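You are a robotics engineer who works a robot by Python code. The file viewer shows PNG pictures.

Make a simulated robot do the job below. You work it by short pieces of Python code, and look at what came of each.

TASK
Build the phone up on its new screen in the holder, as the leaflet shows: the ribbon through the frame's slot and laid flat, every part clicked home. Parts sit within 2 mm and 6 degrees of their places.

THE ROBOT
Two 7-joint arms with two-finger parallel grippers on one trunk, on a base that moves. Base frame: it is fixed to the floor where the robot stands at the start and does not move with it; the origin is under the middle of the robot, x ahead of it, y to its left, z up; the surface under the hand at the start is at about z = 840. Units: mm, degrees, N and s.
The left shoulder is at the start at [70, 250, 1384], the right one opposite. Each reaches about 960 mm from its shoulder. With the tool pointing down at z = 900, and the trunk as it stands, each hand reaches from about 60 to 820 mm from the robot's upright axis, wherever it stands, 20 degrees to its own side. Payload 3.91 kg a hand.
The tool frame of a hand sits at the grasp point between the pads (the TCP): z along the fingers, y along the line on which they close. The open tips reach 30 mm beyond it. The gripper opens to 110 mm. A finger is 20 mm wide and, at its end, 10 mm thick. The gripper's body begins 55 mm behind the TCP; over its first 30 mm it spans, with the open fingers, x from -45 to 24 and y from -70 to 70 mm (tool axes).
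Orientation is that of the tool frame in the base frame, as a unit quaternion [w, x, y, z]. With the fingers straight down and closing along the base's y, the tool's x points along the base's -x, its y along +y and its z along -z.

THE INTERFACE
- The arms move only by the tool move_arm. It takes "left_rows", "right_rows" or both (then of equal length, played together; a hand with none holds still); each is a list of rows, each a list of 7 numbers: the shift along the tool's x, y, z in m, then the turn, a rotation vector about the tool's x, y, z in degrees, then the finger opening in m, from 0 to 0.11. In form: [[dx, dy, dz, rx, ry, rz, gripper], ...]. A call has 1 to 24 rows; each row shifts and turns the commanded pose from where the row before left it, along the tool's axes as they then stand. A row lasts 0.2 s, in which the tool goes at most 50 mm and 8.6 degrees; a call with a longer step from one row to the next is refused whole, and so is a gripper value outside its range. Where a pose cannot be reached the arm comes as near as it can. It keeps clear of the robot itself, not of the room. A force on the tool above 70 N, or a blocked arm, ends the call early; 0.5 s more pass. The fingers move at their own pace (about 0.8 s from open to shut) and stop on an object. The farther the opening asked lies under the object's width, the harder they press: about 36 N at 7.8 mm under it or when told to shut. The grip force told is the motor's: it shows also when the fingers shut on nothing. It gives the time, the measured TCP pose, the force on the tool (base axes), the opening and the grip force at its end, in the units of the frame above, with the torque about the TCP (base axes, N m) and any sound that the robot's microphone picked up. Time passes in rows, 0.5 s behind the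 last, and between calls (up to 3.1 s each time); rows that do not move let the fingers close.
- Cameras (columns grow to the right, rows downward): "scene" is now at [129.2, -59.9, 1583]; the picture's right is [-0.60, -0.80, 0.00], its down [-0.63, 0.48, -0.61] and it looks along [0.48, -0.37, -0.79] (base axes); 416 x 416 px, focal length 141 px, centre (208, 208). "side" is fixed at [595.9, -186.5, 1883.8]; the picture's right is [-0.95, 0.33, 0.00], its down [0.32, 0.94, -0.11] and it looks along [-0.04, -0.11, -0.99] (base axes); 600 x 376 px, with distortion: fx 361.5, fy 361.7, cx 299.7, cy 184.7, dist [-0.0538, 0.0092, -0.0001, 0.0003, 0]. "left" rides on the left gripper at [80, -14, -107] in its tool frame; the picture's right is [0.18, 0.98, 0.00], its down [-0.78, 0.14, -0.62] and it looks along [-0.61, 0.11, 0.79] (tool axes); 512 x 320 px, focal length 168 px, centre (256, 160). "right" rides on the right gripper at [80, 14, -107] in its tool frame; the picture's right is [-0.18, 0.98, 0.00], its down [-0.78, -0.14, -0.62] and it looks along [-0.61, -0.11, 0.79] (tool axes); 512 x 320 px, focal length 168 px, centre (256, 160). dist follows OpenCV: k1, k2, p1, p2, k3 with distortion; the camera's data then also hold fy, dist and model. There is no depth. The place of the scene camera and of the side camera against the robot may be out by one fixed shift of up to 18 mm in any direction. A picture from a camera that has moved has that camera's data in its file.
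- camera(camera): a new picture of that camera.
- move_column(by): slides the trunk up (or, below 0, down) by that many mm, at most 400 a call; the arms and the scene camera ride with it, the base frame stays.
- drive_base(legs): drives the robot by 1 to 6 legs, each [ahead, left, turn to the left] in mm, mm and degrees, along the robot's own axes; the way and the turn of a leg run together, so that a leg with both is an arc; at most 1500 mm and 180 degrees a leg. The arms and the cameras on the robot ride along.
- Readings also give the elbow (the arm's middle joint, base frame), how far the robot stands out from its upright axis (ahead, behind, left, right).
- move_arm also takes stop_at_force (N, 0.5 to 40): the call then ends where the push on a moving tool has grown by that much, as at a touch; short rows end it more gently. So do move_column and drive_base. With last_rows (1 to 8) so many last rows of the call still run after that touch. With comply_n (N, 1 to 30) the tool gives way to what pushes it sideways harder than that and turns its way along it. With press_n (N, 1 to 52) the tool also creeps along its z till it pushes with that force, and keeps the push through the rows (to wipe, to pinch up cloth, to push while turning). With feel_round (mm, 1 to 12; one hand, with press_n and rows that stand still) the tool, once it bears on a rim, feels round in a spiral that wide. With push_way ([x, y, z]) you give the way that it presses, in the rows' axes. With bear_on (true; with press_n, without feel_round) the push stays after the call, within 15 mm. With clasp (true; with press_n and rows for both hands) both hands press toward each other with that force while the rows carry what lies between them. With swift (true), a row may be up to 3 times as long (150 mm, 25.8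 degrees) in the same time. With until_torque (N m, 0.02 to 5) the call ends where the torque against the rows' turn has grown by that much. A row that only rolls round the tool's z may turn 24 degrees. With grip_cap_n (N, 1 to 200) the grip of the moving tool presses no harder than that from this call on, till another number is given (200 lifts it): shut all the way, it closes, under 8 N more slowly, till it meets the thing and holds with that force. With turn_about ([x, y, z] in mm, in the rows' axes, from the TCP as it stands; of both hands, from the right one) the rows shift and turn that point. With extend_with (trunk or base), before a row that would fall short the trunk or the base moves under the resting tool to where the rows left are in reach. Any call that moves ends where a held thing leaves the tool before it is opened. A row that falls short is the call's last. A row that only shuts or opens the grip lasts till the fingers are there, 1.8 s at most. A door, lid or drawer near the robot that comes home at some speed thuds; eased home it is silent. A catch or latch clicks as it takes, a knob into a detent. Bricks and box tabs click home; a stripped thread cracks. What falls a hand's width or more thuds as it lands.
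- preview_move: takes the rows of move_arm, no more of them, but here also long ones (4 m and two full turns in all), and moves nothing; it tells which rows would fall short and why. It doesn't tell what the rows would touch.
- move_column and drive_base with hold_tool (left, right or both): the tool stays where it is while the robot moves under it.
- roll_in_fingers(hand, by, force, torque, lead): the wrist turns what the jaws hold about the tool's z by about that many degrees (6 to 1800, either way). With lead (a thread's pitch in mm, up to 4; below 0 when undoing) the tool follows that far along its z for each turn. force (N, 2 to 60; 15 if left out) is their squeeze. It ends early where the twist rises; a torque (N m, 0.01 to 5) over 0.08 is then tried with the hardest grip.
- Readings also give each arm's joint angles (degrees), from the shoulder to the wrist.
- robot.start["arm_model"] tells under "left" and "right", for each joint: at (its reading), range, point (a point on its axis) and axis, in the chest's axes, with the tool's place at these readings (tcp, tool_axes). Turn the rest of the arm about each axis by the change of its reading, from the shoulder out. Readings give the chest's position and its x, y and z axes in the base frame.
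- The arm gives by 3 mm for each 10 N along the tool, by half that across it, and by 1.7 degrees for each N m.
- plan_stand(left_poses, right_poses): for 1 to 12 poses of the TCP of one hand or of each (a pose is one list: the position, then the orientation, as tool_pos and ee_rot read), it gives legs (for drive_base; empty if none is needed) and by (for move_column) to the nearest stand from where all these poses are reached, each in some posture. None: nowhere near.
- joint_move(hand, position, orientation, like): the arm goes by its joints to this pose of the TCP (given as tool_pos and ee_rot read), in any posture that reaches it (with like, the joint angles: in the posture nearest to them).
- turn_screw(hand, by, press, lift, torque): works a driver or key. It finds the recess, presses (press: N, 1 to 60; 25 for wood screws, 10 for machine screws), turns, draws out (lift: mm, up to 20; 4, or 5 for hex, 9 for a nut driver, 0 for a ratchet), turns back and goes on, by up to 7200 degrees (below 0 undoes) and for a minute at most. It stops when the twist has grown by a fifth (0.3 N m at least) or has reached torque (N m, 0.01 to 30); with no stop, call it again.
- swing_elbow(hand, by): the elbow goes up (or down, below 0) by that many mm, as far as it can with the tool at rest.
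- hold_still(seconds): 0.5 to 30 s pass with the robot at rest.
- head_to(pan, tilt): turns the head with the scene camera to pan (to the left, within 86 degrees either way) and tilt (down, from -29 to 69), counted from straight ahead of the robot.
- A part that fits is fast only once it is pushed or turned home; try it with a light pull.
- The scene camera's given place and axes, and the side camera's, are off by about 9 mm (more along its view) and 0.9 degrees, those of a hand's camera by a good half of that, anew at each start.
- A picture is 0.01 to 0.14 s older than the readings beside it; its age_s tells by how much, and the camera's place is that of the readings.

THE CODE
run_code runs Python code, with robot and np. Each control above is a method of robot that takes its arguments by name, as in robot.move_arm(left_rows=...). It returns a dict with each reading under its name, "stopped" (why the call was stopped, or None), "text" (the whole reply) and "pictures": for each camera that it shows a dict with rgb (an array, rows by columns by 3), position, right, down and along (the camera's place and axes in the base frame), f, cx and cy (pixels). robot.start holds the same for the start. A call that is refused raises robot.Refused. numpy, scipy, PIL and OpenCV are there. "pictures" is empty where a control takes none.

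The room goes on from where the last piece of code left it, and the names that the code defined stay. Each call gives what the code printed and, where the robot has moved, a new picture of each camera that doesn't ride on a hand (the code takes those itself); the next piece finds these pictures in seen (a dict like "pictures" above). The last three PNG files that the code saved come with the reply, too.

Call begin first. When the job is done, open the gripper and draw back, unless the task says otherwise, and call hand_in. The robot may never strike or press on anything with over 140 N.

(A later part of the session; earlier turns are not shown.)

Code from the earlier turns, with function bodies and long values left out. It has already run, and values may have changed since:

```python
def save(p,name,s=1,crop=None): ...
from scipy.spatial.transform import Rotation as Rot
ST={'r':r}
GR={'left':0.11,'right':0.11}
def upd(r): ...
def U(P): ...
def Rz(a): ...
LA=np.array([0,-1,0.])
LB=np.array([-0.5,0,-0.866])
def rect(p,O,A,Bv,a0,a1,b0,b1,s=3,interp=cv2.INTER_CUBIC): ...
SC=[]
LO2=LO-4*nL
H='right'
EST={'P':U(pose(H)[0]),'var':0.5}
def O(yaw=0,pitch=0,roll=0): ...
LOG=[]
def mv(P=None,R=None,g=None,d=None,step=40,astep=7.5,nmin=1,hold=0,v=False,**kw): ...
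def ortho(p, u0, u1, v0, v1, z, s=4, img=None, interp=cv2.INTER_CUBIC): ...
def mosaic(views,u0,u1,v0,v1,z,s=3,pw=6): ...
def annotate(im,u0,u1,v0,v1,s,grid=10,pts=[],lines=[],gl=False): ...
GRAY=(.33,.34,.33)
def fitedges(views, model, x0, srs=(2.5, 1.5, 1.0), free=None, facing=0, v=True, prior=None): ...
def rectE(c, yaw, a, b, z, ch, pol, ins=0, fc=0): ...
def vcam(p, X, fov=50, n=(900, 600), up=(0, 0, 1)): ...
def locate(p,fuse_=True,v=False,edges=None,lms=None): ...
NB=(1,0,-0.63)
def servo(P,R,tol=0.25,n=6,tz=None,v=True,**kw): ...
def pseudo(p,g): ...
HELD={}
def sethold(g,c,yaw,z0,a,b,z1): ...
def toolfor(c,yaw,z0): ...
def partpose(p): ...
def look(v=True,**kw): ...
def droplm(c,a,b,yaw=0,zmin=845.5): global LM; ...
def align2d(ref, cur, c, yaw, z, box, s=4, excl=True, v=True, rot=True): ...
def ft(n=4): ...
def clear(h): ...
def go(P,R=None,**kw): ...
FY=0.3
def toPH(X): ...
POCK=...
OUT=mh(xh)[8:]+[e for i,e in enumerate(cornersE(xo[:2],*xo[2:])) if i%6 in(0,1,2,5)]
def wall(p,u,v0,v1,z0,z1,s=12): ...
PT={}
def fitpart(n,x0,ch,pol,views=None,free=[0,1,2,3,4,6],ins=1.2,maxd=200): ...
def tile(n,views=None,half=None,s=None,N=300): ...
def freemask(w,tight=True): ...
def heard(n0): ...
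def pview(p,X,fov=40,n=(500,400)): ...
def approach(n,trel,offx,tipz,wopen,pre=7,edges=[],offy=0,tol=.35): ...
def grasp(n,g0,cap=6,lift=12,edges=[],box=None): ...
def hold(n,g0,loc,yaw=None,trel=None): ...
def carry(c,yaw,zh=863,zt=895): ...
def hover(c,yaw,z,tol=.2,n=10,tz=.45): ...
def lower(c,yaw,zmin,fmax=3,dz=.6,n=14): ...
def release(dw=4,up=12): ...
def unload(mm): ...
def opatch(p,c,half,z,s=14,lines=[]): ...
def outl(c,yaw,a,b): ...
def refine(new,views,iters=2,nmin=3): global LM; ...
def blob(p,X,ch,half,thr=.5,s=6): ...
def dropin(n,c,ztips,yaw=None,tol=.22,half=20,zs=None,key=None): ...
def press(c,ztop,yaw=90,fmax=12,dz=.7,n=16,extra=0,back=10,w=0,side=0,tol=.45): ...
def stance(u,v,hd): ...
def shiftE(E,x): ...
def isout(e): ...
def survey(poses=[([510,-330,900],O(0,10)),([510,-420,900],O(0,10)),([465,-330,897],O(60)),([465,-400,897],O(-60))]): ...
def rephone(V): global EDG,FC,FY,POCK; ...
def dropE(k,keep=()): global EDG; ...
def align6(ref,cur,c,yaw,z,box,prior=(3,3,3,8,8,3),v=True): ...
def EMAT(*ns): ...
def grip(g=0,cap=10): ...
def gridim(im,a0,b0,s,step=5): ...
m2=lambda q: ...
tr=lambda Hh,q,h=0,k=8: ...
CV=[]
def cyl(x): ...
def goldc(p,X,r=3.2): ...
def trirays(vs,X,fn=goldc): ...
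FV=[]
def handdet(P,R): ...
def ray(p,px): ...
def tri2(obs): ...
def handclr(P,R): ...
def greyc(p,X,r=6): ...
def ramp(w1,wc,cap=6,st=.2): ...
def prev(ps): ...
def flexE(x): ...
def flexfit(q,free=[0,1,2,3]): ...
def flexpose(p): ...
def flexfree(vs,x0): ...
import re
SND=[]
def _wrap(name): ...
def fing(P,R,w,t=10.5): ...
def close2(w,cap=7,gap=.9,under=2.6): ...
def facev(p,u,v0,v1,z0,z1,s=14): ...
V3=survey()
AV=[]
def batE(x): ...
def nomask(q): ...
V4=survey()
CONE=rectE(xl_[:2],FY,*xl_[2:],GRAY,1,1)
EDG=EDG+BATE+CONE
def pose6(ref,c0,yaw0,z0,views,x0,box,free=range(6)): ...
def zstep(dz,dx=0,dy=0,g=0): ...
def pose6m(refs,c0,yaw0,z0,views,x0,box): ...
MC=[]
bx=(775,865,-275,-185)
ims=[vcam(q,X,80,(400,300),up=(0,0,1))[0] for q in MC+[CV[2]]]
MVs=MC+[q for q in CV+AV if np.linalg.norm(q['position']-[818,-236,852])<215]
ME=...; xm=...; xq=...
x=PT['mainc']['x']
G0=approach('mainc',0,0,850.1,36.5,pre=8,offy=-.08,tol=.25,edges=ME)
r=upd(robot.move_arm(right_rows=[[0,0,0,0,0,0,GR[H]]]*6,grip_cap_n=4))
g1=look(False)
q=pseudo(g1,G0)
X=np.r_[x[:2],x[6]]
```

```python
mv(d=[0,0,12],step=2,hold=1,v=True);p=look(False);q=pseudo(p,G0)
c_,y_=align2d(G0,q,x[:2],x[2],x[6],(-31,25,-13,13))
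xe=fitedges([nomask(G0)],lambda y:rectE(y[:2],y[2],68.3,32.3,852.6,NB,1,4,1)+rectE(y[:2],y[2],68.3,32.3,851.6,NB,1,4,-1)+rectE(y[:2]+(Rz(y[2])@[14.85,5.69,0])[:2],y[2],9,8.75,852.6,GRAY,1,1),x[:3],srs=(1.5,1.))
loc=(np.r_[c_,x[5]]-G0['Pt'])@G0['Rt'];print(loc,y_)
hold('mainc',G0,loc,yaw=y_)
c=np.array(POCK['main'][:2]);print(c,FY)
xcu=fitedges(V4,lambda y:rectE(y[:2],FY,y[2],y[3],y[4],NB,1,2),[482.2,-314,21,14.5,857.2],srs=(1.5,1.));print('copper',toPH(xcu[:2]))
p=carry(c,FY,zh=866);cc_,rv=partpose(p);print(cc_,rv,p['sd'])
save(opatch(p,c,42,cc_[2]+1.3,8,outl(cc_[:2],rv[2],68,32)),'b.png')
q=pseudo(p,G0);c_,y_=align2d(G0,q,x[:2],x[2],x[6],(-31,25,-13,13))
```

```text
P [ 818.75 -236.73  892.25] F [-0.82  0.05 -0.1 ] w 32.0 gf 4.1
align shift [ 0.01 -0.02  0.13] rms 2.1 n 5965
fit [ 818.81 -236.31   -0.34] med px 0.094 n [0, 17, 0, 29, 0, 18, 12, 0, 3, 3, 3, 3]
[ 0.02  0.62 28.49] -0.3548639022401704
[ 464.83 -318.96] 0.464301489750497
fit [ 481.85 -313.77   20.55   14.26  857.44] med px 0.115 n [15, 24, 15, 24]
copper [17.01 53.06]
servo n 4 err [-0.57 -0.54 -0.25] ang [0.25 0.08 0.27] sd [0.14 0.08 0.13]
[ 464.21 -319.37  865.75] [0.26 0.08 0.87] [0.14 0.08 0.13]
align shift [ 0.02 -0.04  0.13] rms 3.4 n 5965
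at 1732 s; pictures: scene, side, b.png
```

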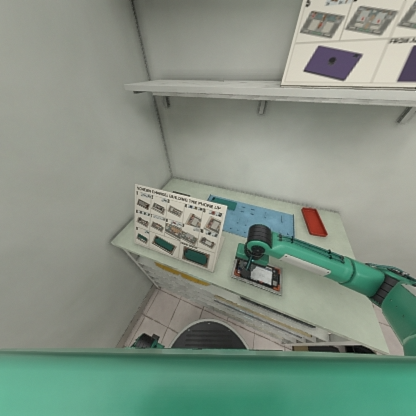

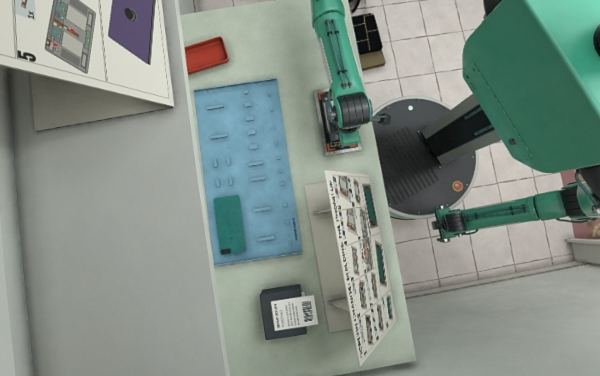

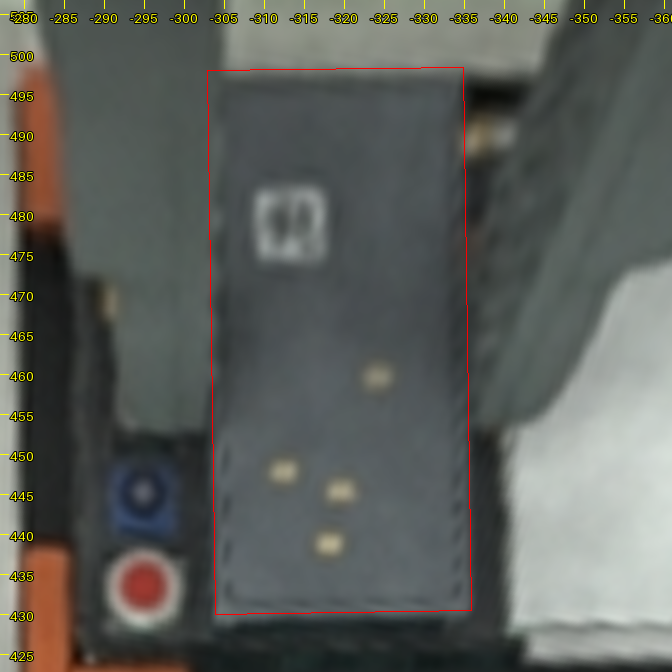

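```python
EDG=[e for e in EDG if not any(e is f for f in CONE)]
p=dropin('mainc',c,861.0,key='main',half=42,tol=.2,zs=859.7);print(SND[-1])
UV=[p]
for P_,o in [([470,-300,899],O(70)),([510,-330,897],O(0,10)),([480,-350,897],O(-40))]:
    go(P_,o,hold=1,seg=90,g=20);UV.append(look(False))
xx=pose6m([MC[1],MC[2],MC[3]],x[:2],x[2],852.6,UV,[*c,859.7,0,0,FY],(-31,31,-14,14));print(xx[:2]-c)
```

```text
servo n 8 err [ 0.21 -0.04 -0.4 ] ang [-0.1   0.16  0.04] sd [0.15 0.08 0.14]
part [ 465.01 -318.96  862.11] [0.08 0.06 0.57]
loc [ 464.36 -319.68  902.98] d [-0.14 -0.05 -0.53  0.01  0.02  0.06] sd [0.17 0.1  0.15] lm 0 edges 13 med 0.55
[]
(1665.0, 'move_arm', 'heard: snap')
pose [ 464.92 -318.98  859.34    0.71    0.01    0.46] sd [0.03 0.02 0.08 0.44 0.16 0.07]
pose [ 464.75 -318.8   859.26    3.02    0.99    0.51] sd [0.04 0.02 0.09 0.49 0.17 0.07]
pose [ 464.54 -318.82  859.34    1.73    0.84    0.35] sd [0.03 0.02 0.07 0.43 0.15 0.06]
mean [ 464.74 -318.87  859.31    1.82    0.61    0.44]
[-0.09  0.1 ]
at 1751 s; pictures: scene, side, b.png
```

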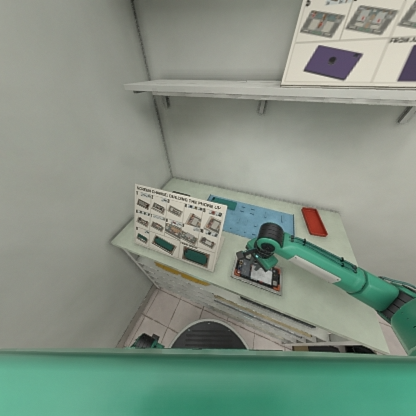

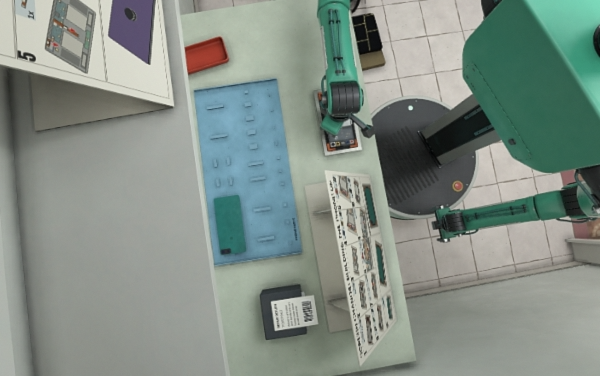

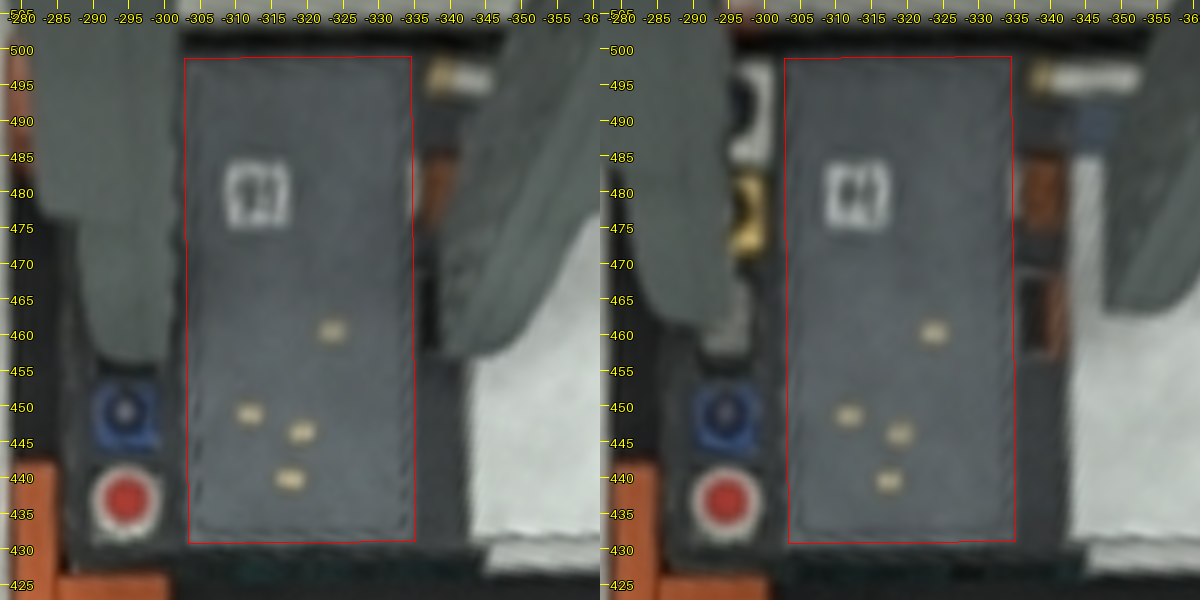

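```python
p=press(c+[0,-1],859.6,yaw=0,fmax=12);print(SND[-2:])
```

```text
tip z 859.58 dxy [0.08 0.85] F [-0.29  0.18  0.05] []
  tip z 858.78 dxy [-0.16  0.68] F [-0.26 -0.06 -0.06] []
SOUND 1758.5 heard: snap
  tip z 858.62 dxy [-0.01  0.61] F [0.39 0.18 2.01] ['heard: snap']
heard ['heard: snap']
[(1665.0, 'move_arm', 'heard: snap'), (1758.5, 'move_arm', 'heard: snap')]
at 1760 s; pictures: scene, side
```

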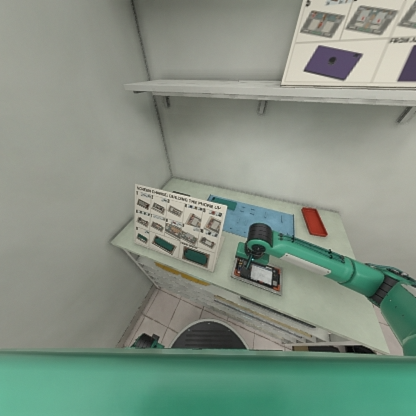

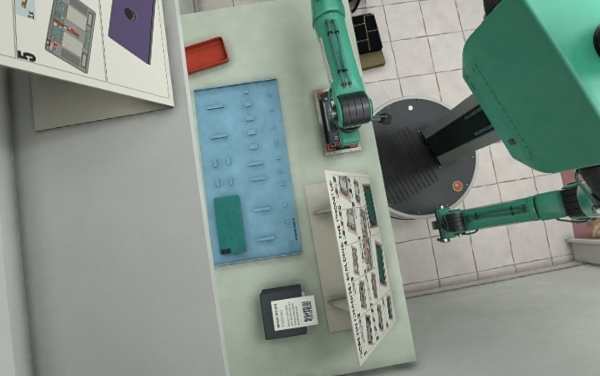

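```python
mv(d=[0,0,10],step=6)
print('left half');p=press([482.3,-430.0],860.0,yaw=0,fmax=2.5,dz=.45,n=10,w=40,side=1,tol=.35)
print('right half');p=press([482.3,-440.2],860.2,yaw=0,fmax=2.5,dz=.45,n=10,w=40,side=1,tol=.35)
print(SND[-1])
```

```text
left half
  tip z 860.47 dxy [ 0.42 -0.15] F [-0.37 -0.09 -0.12] []
  tip z 859.53 dxy [0.4  0.19] F [-0.37 -0.23  0.31] []
  tip z 859.51 dxy [0.4  0.18] F [ 0.1   0.01 -0.08] []
  tip z 859.26 dxy [0.5  0.06] F [-0.81  1.45  2.09] []
  tip z 859.19 dxy [0.53 0.02] F [-0.4   1.43  2.47] []
  tip z 859.14 dxy [ 0.44 -0.03] F [-1.01  0.73  5.02] []
heard []
right half
  tip z 861.22 dxy [ 0.22 -0.27] F [ 0.03 -0.22  0.09] []
  tip z 860.43 dxy [-0.02  0.09] F [-0.01  0.25  0.32] []
  tip z 860.40 dxy [0.06 0.07] F [-0.16 -0.08  0.01] []
  tip z 860.41 dxy [0.04 0.07] F [ 0.04  0.43 -0.28] []
  tip z 859.36 dxy [0.02 0.34] F [-0.05  0.54 -0.29] []
  tip z 859.16 dxy [ 0.17 -0.26] F [-0.17  0.81  1.73] []
  tip z 858.91 dxy [ 0.25 -0.19] F [ 0.21 -0.8   2.33] []
  tip z 858.89 dxy [ 0.24 -0.17] F [-0.1  -0.46  2.4 ] []
  tip z 858.76 dxy [ 0.21 -0.11] F [-0.02 -1.62  5.34] []
heard []
(1758.5, 'move_arm', 'heard: snap')
at 1785 s; pictures: scene, side
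```

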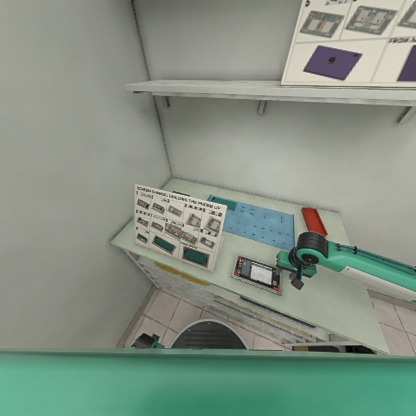

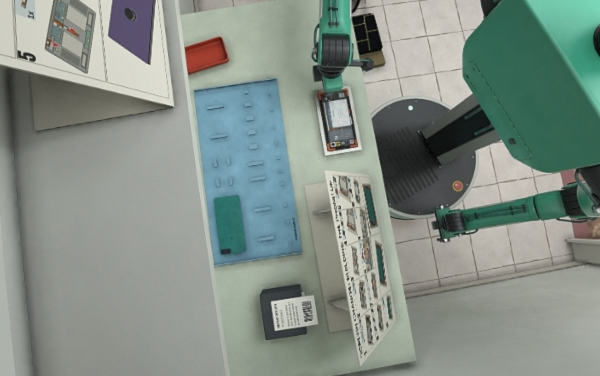

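```python
T_=[(float(re.search(r'time_s: ([\d.]+)',t).group(1)),U(eval(re.search(r'right_tool_pos: (.*)',t).group(1)))) for t in LOG]
for i in range(1,len(T_)):
    if T_[i][0]>395 and T_[i][0]<1290 and T_[i][0]-T_[i-1][0]>3.6: print(i,T_[i-1][0],T_[i][0],np.round(T_[i-1][1]),np.round(T_[i][1]))
```

```text
241 411.8 417.0 [ 471. -280.  914.] [ 470. -278.  913.]
255 431.6 435.6 [ 465. -317.  893.] [ 464. -318.  886.]
393 571.2 584.5 [ 480. -341.  940.] [ 590. -334.  936.]
632 797.9 806.8 [ 500. -340.  931.] [ 470. -289.  896.]
816 976.1 980.0 [ 824. -292.  880.] [ 824. -292.  880.]
886 1048.4 1052.2 [ 762. -201.  876.] [ 762. -201.  875.]
961 1119.6 1124.2 [ 656. -120.  881.] [ 656. -121.  881.]
982 1140.9 1150.6 [ 657. -119.  879.] [ 656. -120.  879.]
983 1150.6 1155.5 [ 656. -120.  879.] [ 656. -119.  895.]
1017 1183.7 1188.6 [ 657. -167.  882.] [ 656. -167.  882.]
at 1785 s; pictures: none, as the robot has not moved
```

```python
mv(d=[0,0,15],step=8)
V5=survey()
im=mosaic(V5,420,510,-455,-278,860,7)
save(np.array(annotate(im,420,510,-455,-278,7,10)),'a.png')
save(np.hstack([rect(SC[i],LO2,LA,LB,100,260,205,305,4) for i in (23,)]+[rect(SC[i],LO2,LA,LB,250,420,205,305,4) for i in (25,)]),'c.png')
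prev([([600,-380,925],O(45)),([800,-250,915],O(90)),([819,-112,900],O(90)),([819,-60,897],O(90)),([819,-112,881],O(90))])
```

```text
6 right hand would fall short: row 5, 6 (row 5: joint 4 at its end (1 is at the shoulder); short by 41.0 mm and 0.0 degrees; another posture of the arm reaches the last pose; with extend_with the robot looks for a place from which the rows are in reach)
at 1798 s; pictures: scene, side, a.png, c.png
```

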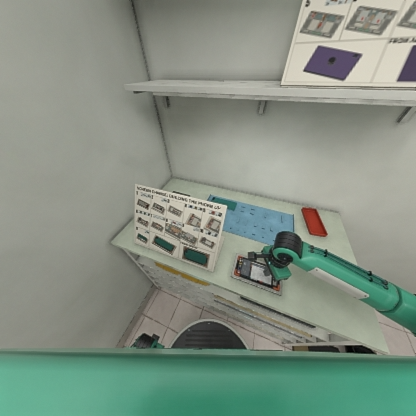

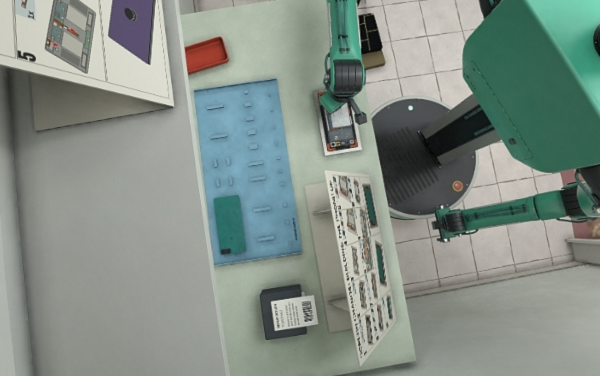

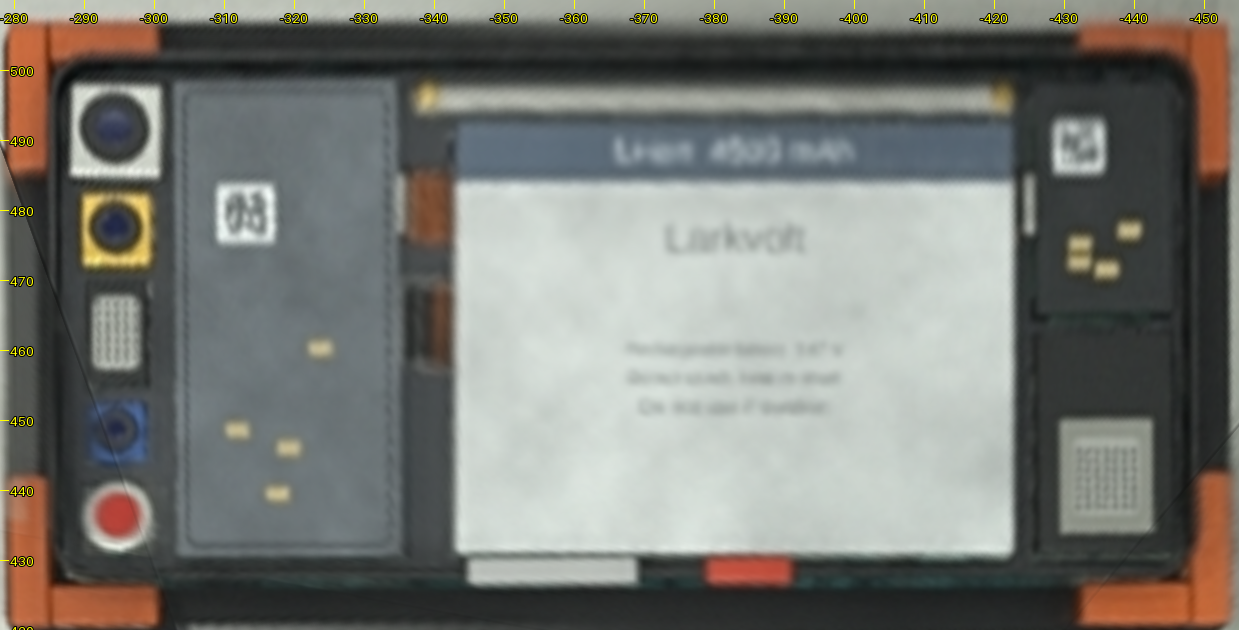

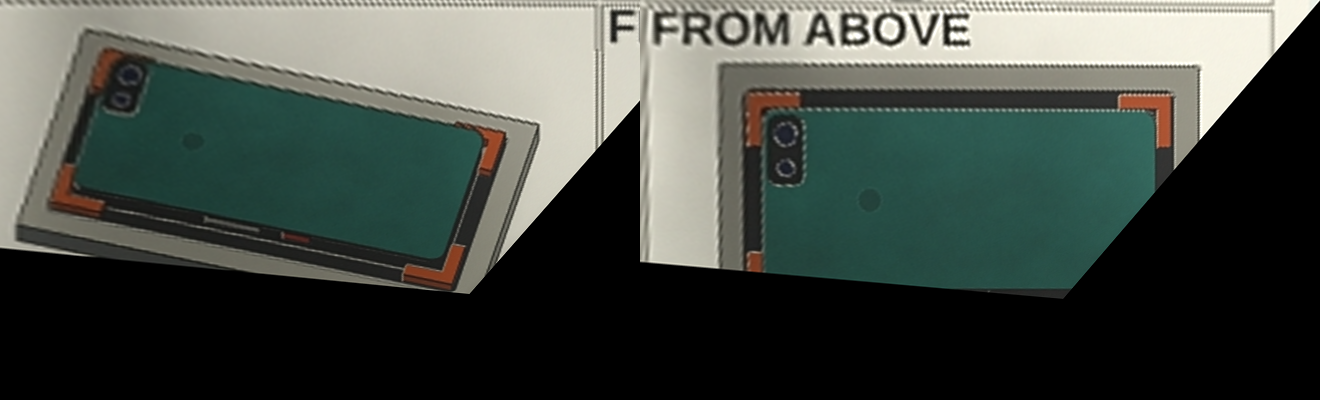

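```python
go([590,-335,936],O(45),g=80)
stance(36,-385,45)
p=look();print(ST['r']['robot x, y, heading'],ST['r']['left_ft_force'],EST['P'])
prev([([760,-280,915],O(90)),([819,-112,900],O(90)),([819,-60,897],O(90)),([819,-112,881],O(90)),([780,-330,925],O(90)),([465,-367,920],O(90)),([465,-367,891],O(90))])
```

```text
None
base (array([  37.77, -387.61]), 34.7) None
[ 590.31 -337.07  937.  ] [37.1, 70.0, -54.1, 124.1, 68.4, -86.4, 49.4] {'fore': np.float64(109.72172787126598), 'upper': np.float64(387.5713933069498), 'hand': np.float64(64.45122331834841), 'wall': np.float64(996.3661645531251), 'table': np.float64(251.70000000000005)}
loc [ 591.24 -335.54  937.19] d [ 0.86  1.02 -0.11  0.04  0.01  0.01] sd [0.11 0.14 0.18] lm 7 edges 8 med 0.21
[-33.5, -387.9, 34.7] [0.0, -0.2, 0.2] [ 591.24 -335.54  937.19]
7 every row is in reach
at 1809 s; pictures: scene, side
```

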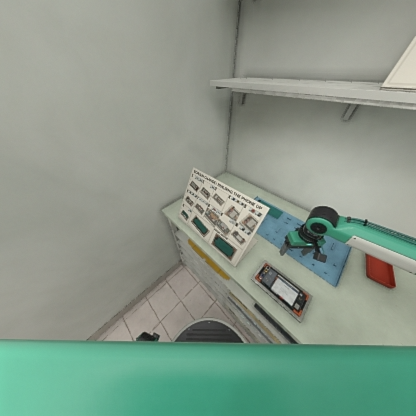

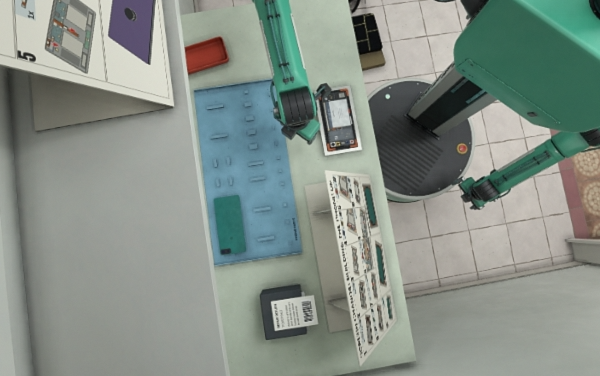

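```python
go([760,-280,915],O(80),seg=80,minc=25)
BK=[]
for P_,o in [([815,-170,900],O(90)),([819,-112,897],O(90)),([819,-60,897],O(90)),([790,-45,897],O(70)),([830,-70,897],O(20)),([830,-150,897],O(10))]:
    go(P_,o,hold=1,seg=50,minc=25);BK.append(look());print({k:round(v) for k,v in clear(H).items()},ST['r']['right_joint angles'][3])
bx=(770,870,-205,-20)
save(np.array(annotate(mosaic(BK,*bx,852.5,6.5),*bx,6.5,10)),'a.png')
save(np.vstack([np.hstack([BK[i]['rgb'] for i in (0,2)]),np.hstack([BK[i]['rgb'] for i in (4,5)])]),'b.png');print(PT['back'])
```

```text
loc [ 815.34 -169.26  899.97] d [-0.03  0.56  0.04  0.    0.   -0.02] sd [0.29 0.32 0.4 ] lm 4 edges 0 med 0.56
{'fore': 176, 'upper': 255, 'hand': 176, 'wall': 783, 'table': 211} 64.7
loc [ 818.17 -111.6   897.03] d [-1.    0.09  0.12  0.01  0.03 -0.05] sd [0.14 0.15 0.22] lm 16 edges 0 med 0.27
{'fore': 143, 'upper': 195, 'hand': 172, 'wall': 717, 'table': 211} 53.3
loc [819.93 -61.33 896.9 ] d [ 0.36 -1.02  0.17 -0.01  0.03  0.02] sd [0.13 0.15 0.21] lm 26 edges 0 med 0.21
{'fore': 102, 'upper': 132, 'hand': 176, 'wall': 657, 'table': 226} 39.5
loc [790.47 -44.1  896.92] d [-0.05  0.51 -0.28  0.01  0.02 -0.05] sd [0.12 0.13 0.19] lm 18 edges 0 med 0.25
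{'fore': 89, 'upper': 129, 'hand': 149, 'wall': 655, 'table': 214} 44.5
loc [829.66 -70.43 897.1 ] d [-0.19 -0.77  0.15 -0.01  0.01 -0.03] sd [0.11 0.13 0.28] lm 7 edges 0 med 0.36
{'fore': 104, 'upper': 129, 'hand': 149, 'wall': 654, 'table': 219} 38.6
loc [ 829.43 -150.31  896.53] d [-0.57 -0.75 -0.43  0.    0.01  0.02] sd [0.1  0.13 0.17] lm 10 edges 0 med 0.26
{'fore': 165, 'upper': 223, 'hand': 145, 'wall': 749, 'table': 194} 57.7
{'x': array([ 818.95, -108.99,   -0.52,   73.81,  163.  ,  851.4 ,  853.02]), 'ch': (0, 1, -0.88), 'pol': 1}
at 1825 s; pictures: scene, side, a.png, b.png
```

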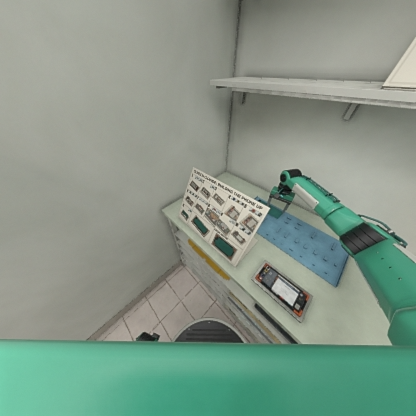

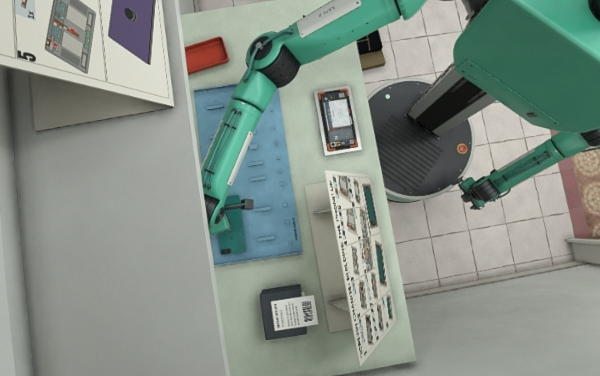

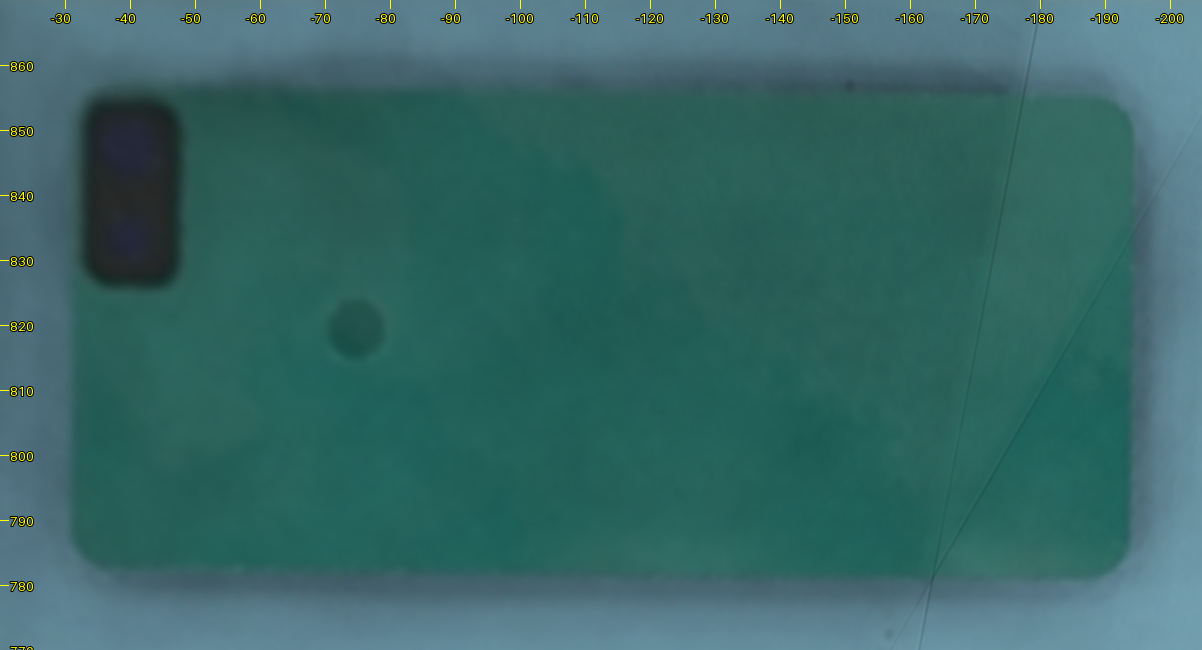

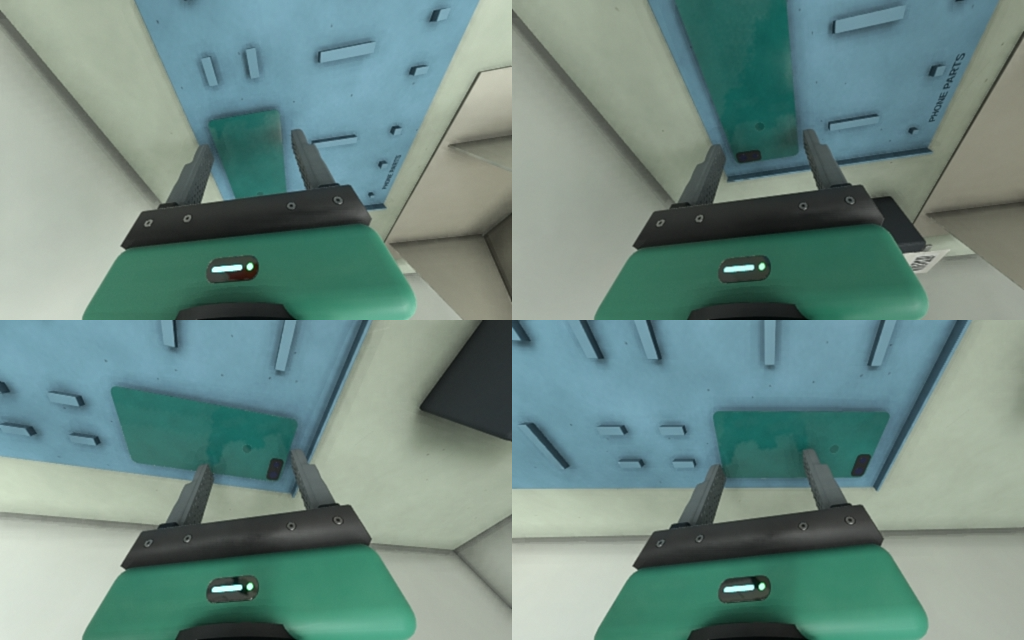

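```python
BVs=BK+[q for q in CV+MC+FV if np.linalg.norm(q['position']-[819,-112,852])<240]
for ch,pol in [((0,0,1),-1),((0,1,-.88),1),((0.5,-1,.6),-1)]:
    xk=fitedges(BVs,lambda x:rectE(x[:2],x[2],x[3],x[4],x[5],ch,pol,9,1)+rectE(x[:2],x[2],x[3],x[4],x[6],ch,pol,9,-1),[818.9,-112.7,-.52,74,163,852.8,851.4],srs=(1.5,1.,1.),free=[0,1,2,3,4,5],prior=[.01]*7)
def darkc(p,X,r=7):
    s=6;im=ortho(p,X[0]-r,X[0]+r,X[1]-r,X[1]+r,X[2],s).astype(float);g=im[...,1]
    if (im.sum(2)==0).any(): return None
    i,j=np.indices(g.shape);rr=np.hypot(i-r*s+.5,j-r*s+.5)/s;A=np.stack([np.ones(g.shape),i,j],-1);m=rr>5.7
    bg=A@np.linalg.lstsq(A[m],g[m],rcond=None)[0];g=np.clip((bg-g)/bg,0.03,.12)-.03;g[rr>6.5]=0
    return np.array([X[0]+r-((i*g).sum()/g.sum()+.5)/s,X[1]+r-((j*g).sum()/g.sum()+.5)/s,X[2]])
print(trirays(BK,[819.5,-74.8,852.6],darkc))
```

```text
fit [ 818.86 -112.71   -0.51   75.44  163.69  852.11  851.4 ] med px 0.101 n [624, 181, 182, 108, 0, 0, 271, 76]
fit [ 818.94 -112.63   -0.53   74.1   162.85  852.98  851.4 ] med px 0.084 n [165, 59, 156, 111, 0, 0, 642, 229]
fit [ 818.93 -112.64   -0.53   74.29  162.87  852.6   851.4 ] med px 0.056 n [707, 129, 156, 119, 0, 0, 640, 240]
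   [819.36 -74.86 852.6 ] [ 0.11  0.62 -0.78]
   [819.09 -74.85 852.6 ] [ 0.12  0.43 -0.9 ]
   [819.18 -74.91 852.6 ] [ 0.43  0.25 -0.87]
   [819.4 -74.6 852.6] [ 0.45  0.04 -0.89]
   [819.26 -74.84 852.6 ] [ 0.43  0.38 -0.82]
[819.3  -74.76 852.48]
at 1825 s; pictures: none, as the robot has not moved
```

```python
PT['back']['x']=np.array([818.93,-112.65,-.53,74.3,162.9,851.4,852.55]);x=PT['back']['x']
CHK=(0.5,-1,.6)
KE=rectE(x[:2],x[2],x[3],x[4],852.6,CHK,-1,9,1)+rectE(x[:2],x[2],x[3],x[4],851.4,CHK,-1,9,-1)
go([819,-113,900],O(89.5),g=79.5,seg=70,minc=25)
G0=approach('back',90,0,850.2,79.5,pre=8,offy=0,tol=.3,edges=KE)
print(G0['Pt'],G0['Praw'],ft(3),(np.r_[x[:2],x[5]]-G0['Pt'])@G0['Rt'])
GR[H]=.0705
r=upd(robot.move_arm(right_rows=[[0,0,0,0,0,0,GR[H]]]*6,grip_cap_n=6));print(r['right_gripper_width'],r['right_grasp_force'])
g1=look(False)
def backE(y,z0=1.2):
    M=Rz(y[2])@Rot.from_euler('xy',y[3:5],degrees=True).as_matrix();o=np.array([y[0],y[1],y[5]])
    E=[([37.15,-72,0],[37.15,-14,0]),([-37.15,-14,0],[-37.15,-72,0]),([-28,-81.45,0],[28,-81.45,0]),([-37.15,72,0],[-37.15,25,0]),([28,81.45,0],[-28,81.45,0])]
    return [(o+M@np.array(a,float),o+M@np.array(b,float),CHK,-1,0) for a,b in E]
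def backfit(q,free=[0,1,2,3,4]): return fitedges([q],backE,[*x[:3],0,0,852.4],srs=(2,1.5,1.),free=free)
b0=backfit(G0);b1=backfit(pseudo(g1,G0))
X=np.r_[x[:2],x[6]]
save(np.hstack([pview(a,X,190) for a in (G0,pseudo(g1,G0))]),'a.png')
```

```text
servo n 6 err [-0.3   0.03 -0.07] ang [ 0.09 -0.07 -0.17] sd [0.07 0.06 0.13]
[ 819.35 -112.63  880.13] [ 819.58 -113.34  879.6 ] (array([0.04, 0.11, 0.12]), array([-0.02, -0.  ,  0.01])) [ 0.08  0.45 28.73]
74.8 8.0
fit [ 818.81 -112.72   -0.55   -0.16   -0.73  852.4 ] med px 0.041 n [28, 28, 27, 17, 0]
fit [ 818.03 -113.04   -0.81    0.17   -3.14  852.4 ] med px 0.043 n [28, 29, 27, 8, 0]
at 1840 s; pictures: scene, side, a.png
```

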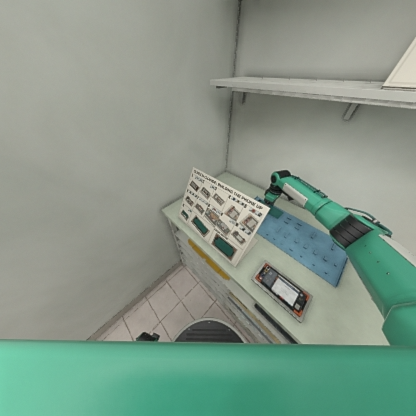

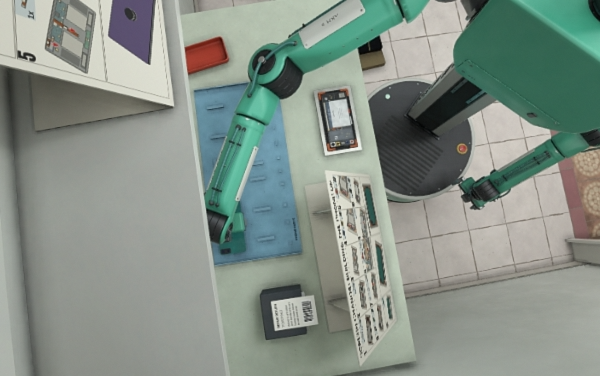

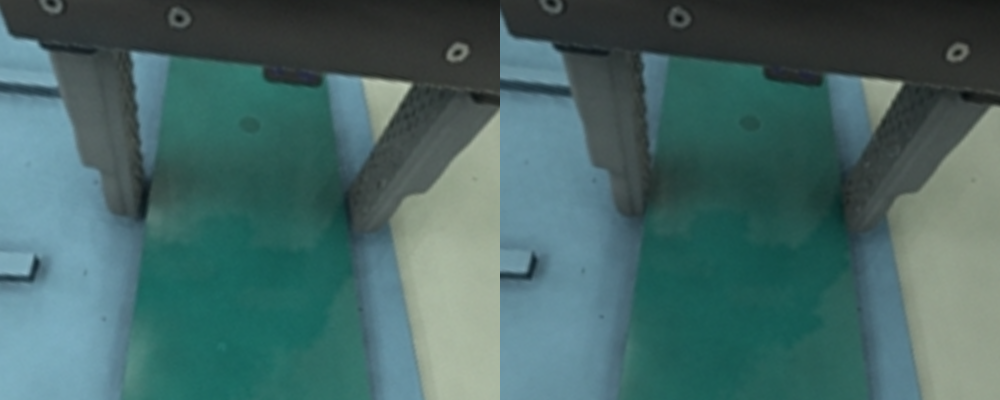

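```python
b0=backfit(G0,range(6));b1=backfit(pseudo(g1,G0),range(6));print(b1-b0)
for nm,Xp in(('far',[856,-124,852.5]),('near',[782,-124,852.5]),('farend',[853,-190,852.5]),('nearend',[785,-190,852.5])): pass
save(np.vstack([np.hstack([vcam(a,np.array(Xp),30,(300,300),up=(0,1,0))[0] for Xp in([782,-120,852.5],[856,-120,852.5],[785,-190,852.5],[853,-190,852.5])]) for a in (G0,pseudo(g1,G0))]),'a.png')
```

```text
fit [ 819.07 -112.76   -0.54   -0.11    1.42  853.23] med px 0.032 n [28, 27, 28, 16, 0]
fit [ 818.85 -113.18   -0.76    0.26    3.58  854.88] med px 0.036 n [29, 27, 28, 7, 0]
[-0.22 -0.42 -0.22  0.37  2.17  1.65]
at 1840 s; pictures: a.png
```

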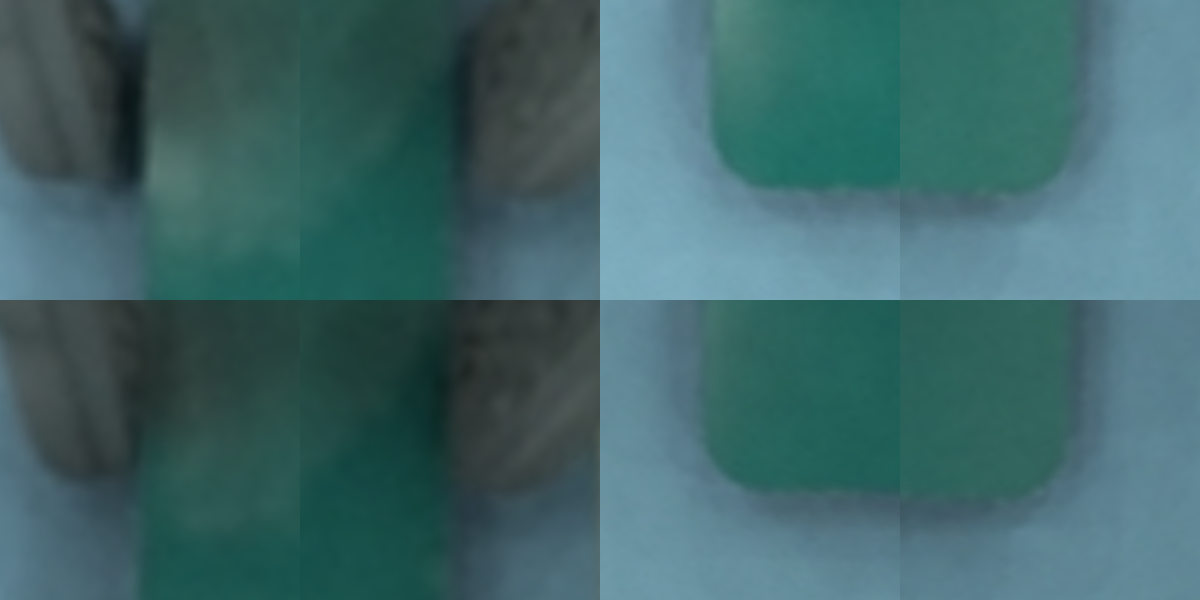

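```python
GR[H]=.0785;r=upd(robot.move_arm(right_rows=[[0,0,0,0,0,0,GR[H]]]*3));print(r['right_gripper_width'])
p=look(False);bb=backfit(p,[0,1,2]);print(bb[:3]-x[:3])
b0r=backfit(G0,[0,1,2])
PT['back']['x'][:3]+=bb[:3]-b0r[:3];x=PT['back']['x'];print(x)
KE=rectE(x[:2],x[2],x[3],x[4],852.6,CHK,-1,9,1)+rectE(x[:2],x[2],x[3],x[4],851.4,CHK,-1,9,-1)
Rg=O(x[2]+90);Pg=np.array([x[0],x[1],880.2])-Rg@[0,.72,0]
G0=servo(Pg,Rg,.25,6,tz=.3,edges=KE);print((np.r_[x[:2],x[5]]-G0['Pt'])@G0['Rt'])
GR[H]=.0715
r=upd(robot.move_arm(right_rows=[[0,0,0,0,0,0,GR[H]]]*6,grip_cap_n=4));print(r['right_gripper_width'],r['right_grasp_force'])
g1=look(False)
b0=backfit(G0,range(6));b1=backfit(pseudo(g1,G0),range(6));print(b1-b0)
save(np.vstack([np.hstack([vcam(a,np.array(Xp),30,(300,300),up=(0,1,0))[0] for Xp in([782,-120,852.5],[856,-120,852.5],[785,-190,852.5],[853,-190,852.5])]) for a in (G0,pseudo(g1,G0))]),'a.png')
```

```text
78.3
fit [ 818.7  -112.94   -0.52    0.      0.    852.4 ] med px 0.044 n [29, 29, 27, 15, 0]
[-0.23 -0.29  0.01]
fit [ 818.91 -112.71   -0.51    0.      0.    852.4 ] med px 0.053 n [29, 29, 28, 16, 0]
[ 818.71 -112.88   -0.54   74.3   162.9   851.4   852.55]
servo n 6 err [ 0.1  -0.95 -0.21] ang [-0.15 -0.18  0.16] sd [0.07 0.06 0.13]
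[-1.01  0.86 28.59]
74.9 4.5
fit [ 818.63 -112.96   -0.55   -0.26   -0.41  852.48] med px 0.048 n [27, 28, 27, 16, 0]
fit [ 818.86 -113.08   -0.5    -0.49    1.43  852.91] med px 0.038 n [27, 26, 28, 7, 0]
[ 0.23 -0.12  0.05 -0.24  1.84  0.43]
at 1846 s; pictures: scene, side, a.png
```

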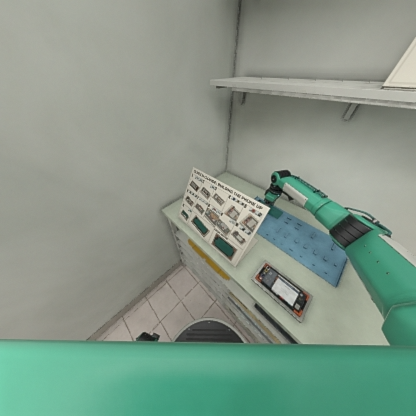

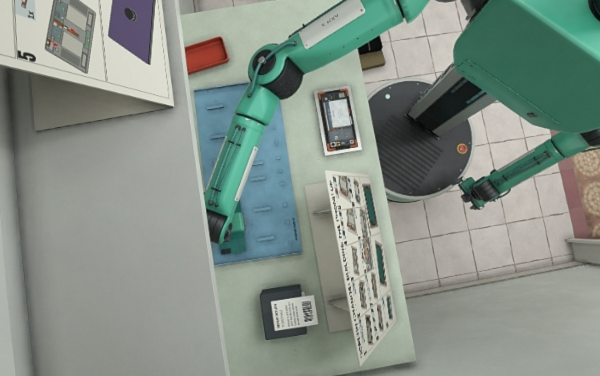

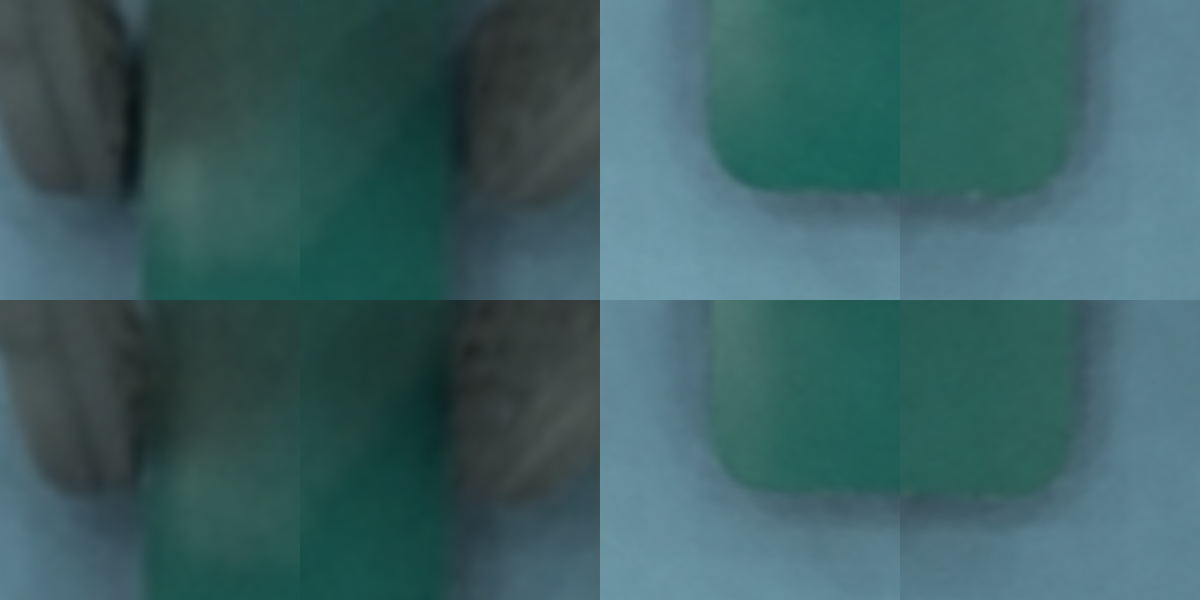

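```python
droplm(x[:2],x[3],x[4],x[2])
mv(d=[0,0,10],step=1.5,hold=3,v=True);p=look(False);print(ft(3))
b2=backfit(pseudo(p,G0),[0,1,2,3]);b1_=backfit(pseudo(g1,G0),[0,1,2,3]);b0_=backfit(G0,[0,1,2,3])
save(np.vstack([np.hstack([vcam(a,np.array(Xp),30,(300,300),up=(0,1,0))[0] for Xp in([782,-120,852.5],[819,-75,852.5],[785,-190,852.5],[853,-190,852.5])]) for a in (G0,pseudo(p,G0))]),'a.png')
# has the phone shifted in the holder since the last fit?
for q in V3+V5: locate(q,False,edges=OUT)
sh=[]
for i in range(4):
    a_,_=align2d(V3[i],V5[i],np.array([486,-294.]),0,860.5,(-13,13,-6,6),rot=False,v=False);b_,_=align2d(V3[i],V5[i],np.array([444,-437.]),0,859.7,(-9,9,-8,8),rot=False,v=False);sh.append(np.r_[a_-[486,-294],b_-[444,-437]])
print(np.array(sh))
```

```text
P [ 819.56 -113.63  890.1 ] F [-0.11  0.59  0.2 ] w 74.9 gf 4.4
(array([0.03, 0.04, 0.04]), array([0.01, 0.02, 0.  ]))
fit [ 818.75 -113.06   -0.54   -0.59    0.    852.4 ] med px 0.058 n [27, 27, 27, 8, 0]
fit [ 818.7  -113.05   -0.5    -0.46    0.    852.4 ] med px 0.043 n [28, 28, 28, 8, 0]
fit [ 818.66 -112.98   -0.52   -0.48    0.    852.4 ] med px 0.05 n [27, 28, 28, 16, 0]
[[ 0.07 -0.07 -0.51  0.16]
 [ 0.03 -0.09 -0.51  0.11]
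 [-1.49 -1.49 -0.57  0.13]
 [ 0.07 -0.07 -0.66  0.01]]
at 1849 s; pictures: scene, side, a.png
```

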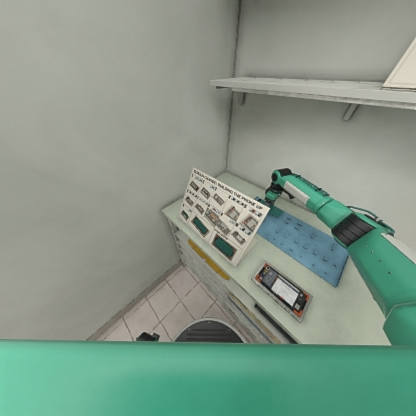

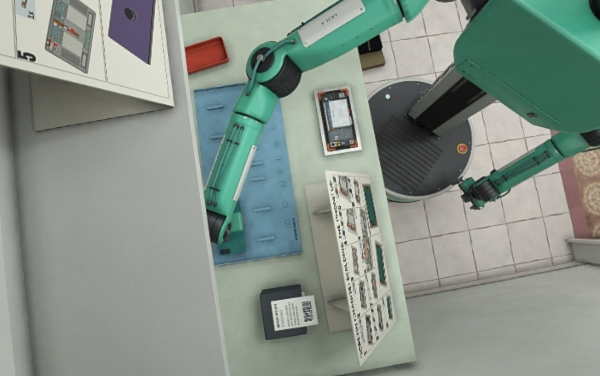

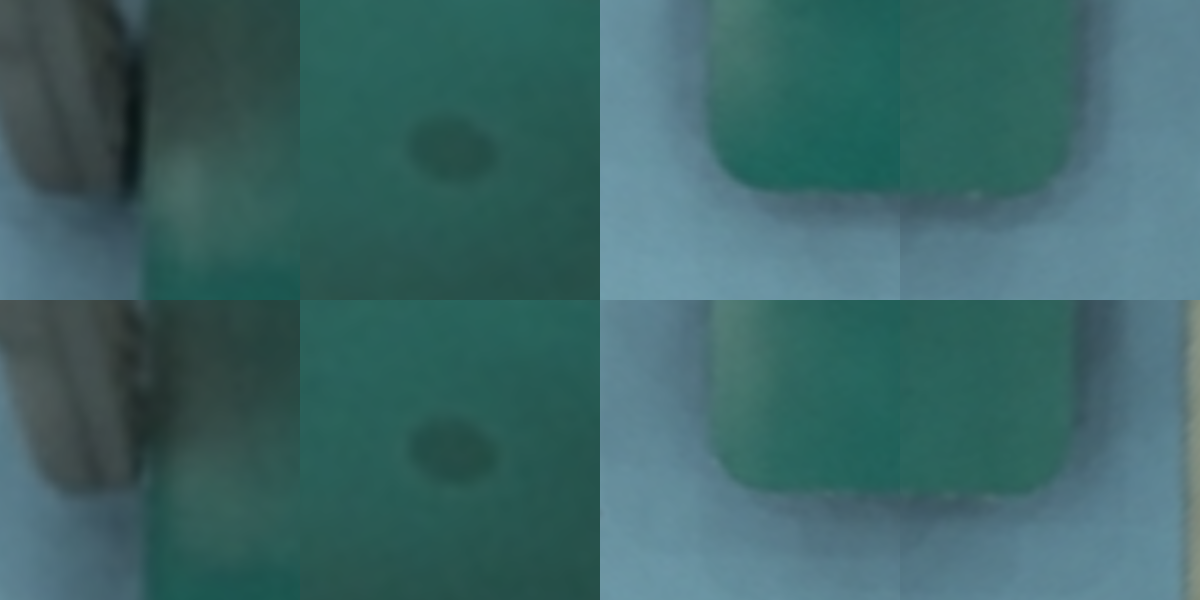

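```python
FC=np.array([465.01,-366.95]);FY=0.21;EDG=list(OUT)
sethold(G0,x[:2]+[.08,-.07],x[2]-.02,851.4,75,163,853);HELD['n']='back'
mv(d=[0,0,30],step=5)
for P_ in ([790,-250,925],[720,-370,925],[560,-370,925],[466,-368,915]):
    go(P_,seg=70,step=18,minc=25)
print(ST['r']['right_joint angles'],{k:round(v) for k,v in clear(H).items()},ST['r']['right_grasp_force'])
P,R=toolfor(FC,FY,870);go(P,R,step=6,hold=1);p=servo(P,R,.4,4,tz=.8);cc_,rv=partpose(p);print(cc_,rv,p['sd'])
b2=backfit(nomask(pseudo(p,G0)),[0,1,2,3])
bx=(415,515,-460,-275)
save(np.array(annotate(ortho(p,*bx,cc_[2]+1.2,6),*bx,6,10,lines=outl(cc_[:2],rv[2],74.6,162.9))),'b.png');save(p['rgb'],'c.png')
```

```text
[32.5, 70.5, -63.8, 140.6, 57.0, -84.8, 22.6] {'fore': 143, 'upper': 391, 'hand': 129, 'wall': 1007, 'table': 245} 4.4
servo n 1 err [ 0.23 -0.19  0.47] ang [ 0.2   0.01 -0.18] sd [0.1  0.07 0.22]
[ 465.25 -367.    870.48] [ 0.27 -0.01  0.1 ] [0.1  0.07 0.22]
fit [ 818.55 -113.87   -0.62   -2.73    0.    852.4 ] med px 0.121 n [29, 27, 28, 10, 0]
at 1862 s; pictures: scene, side, b.png, c.png
```

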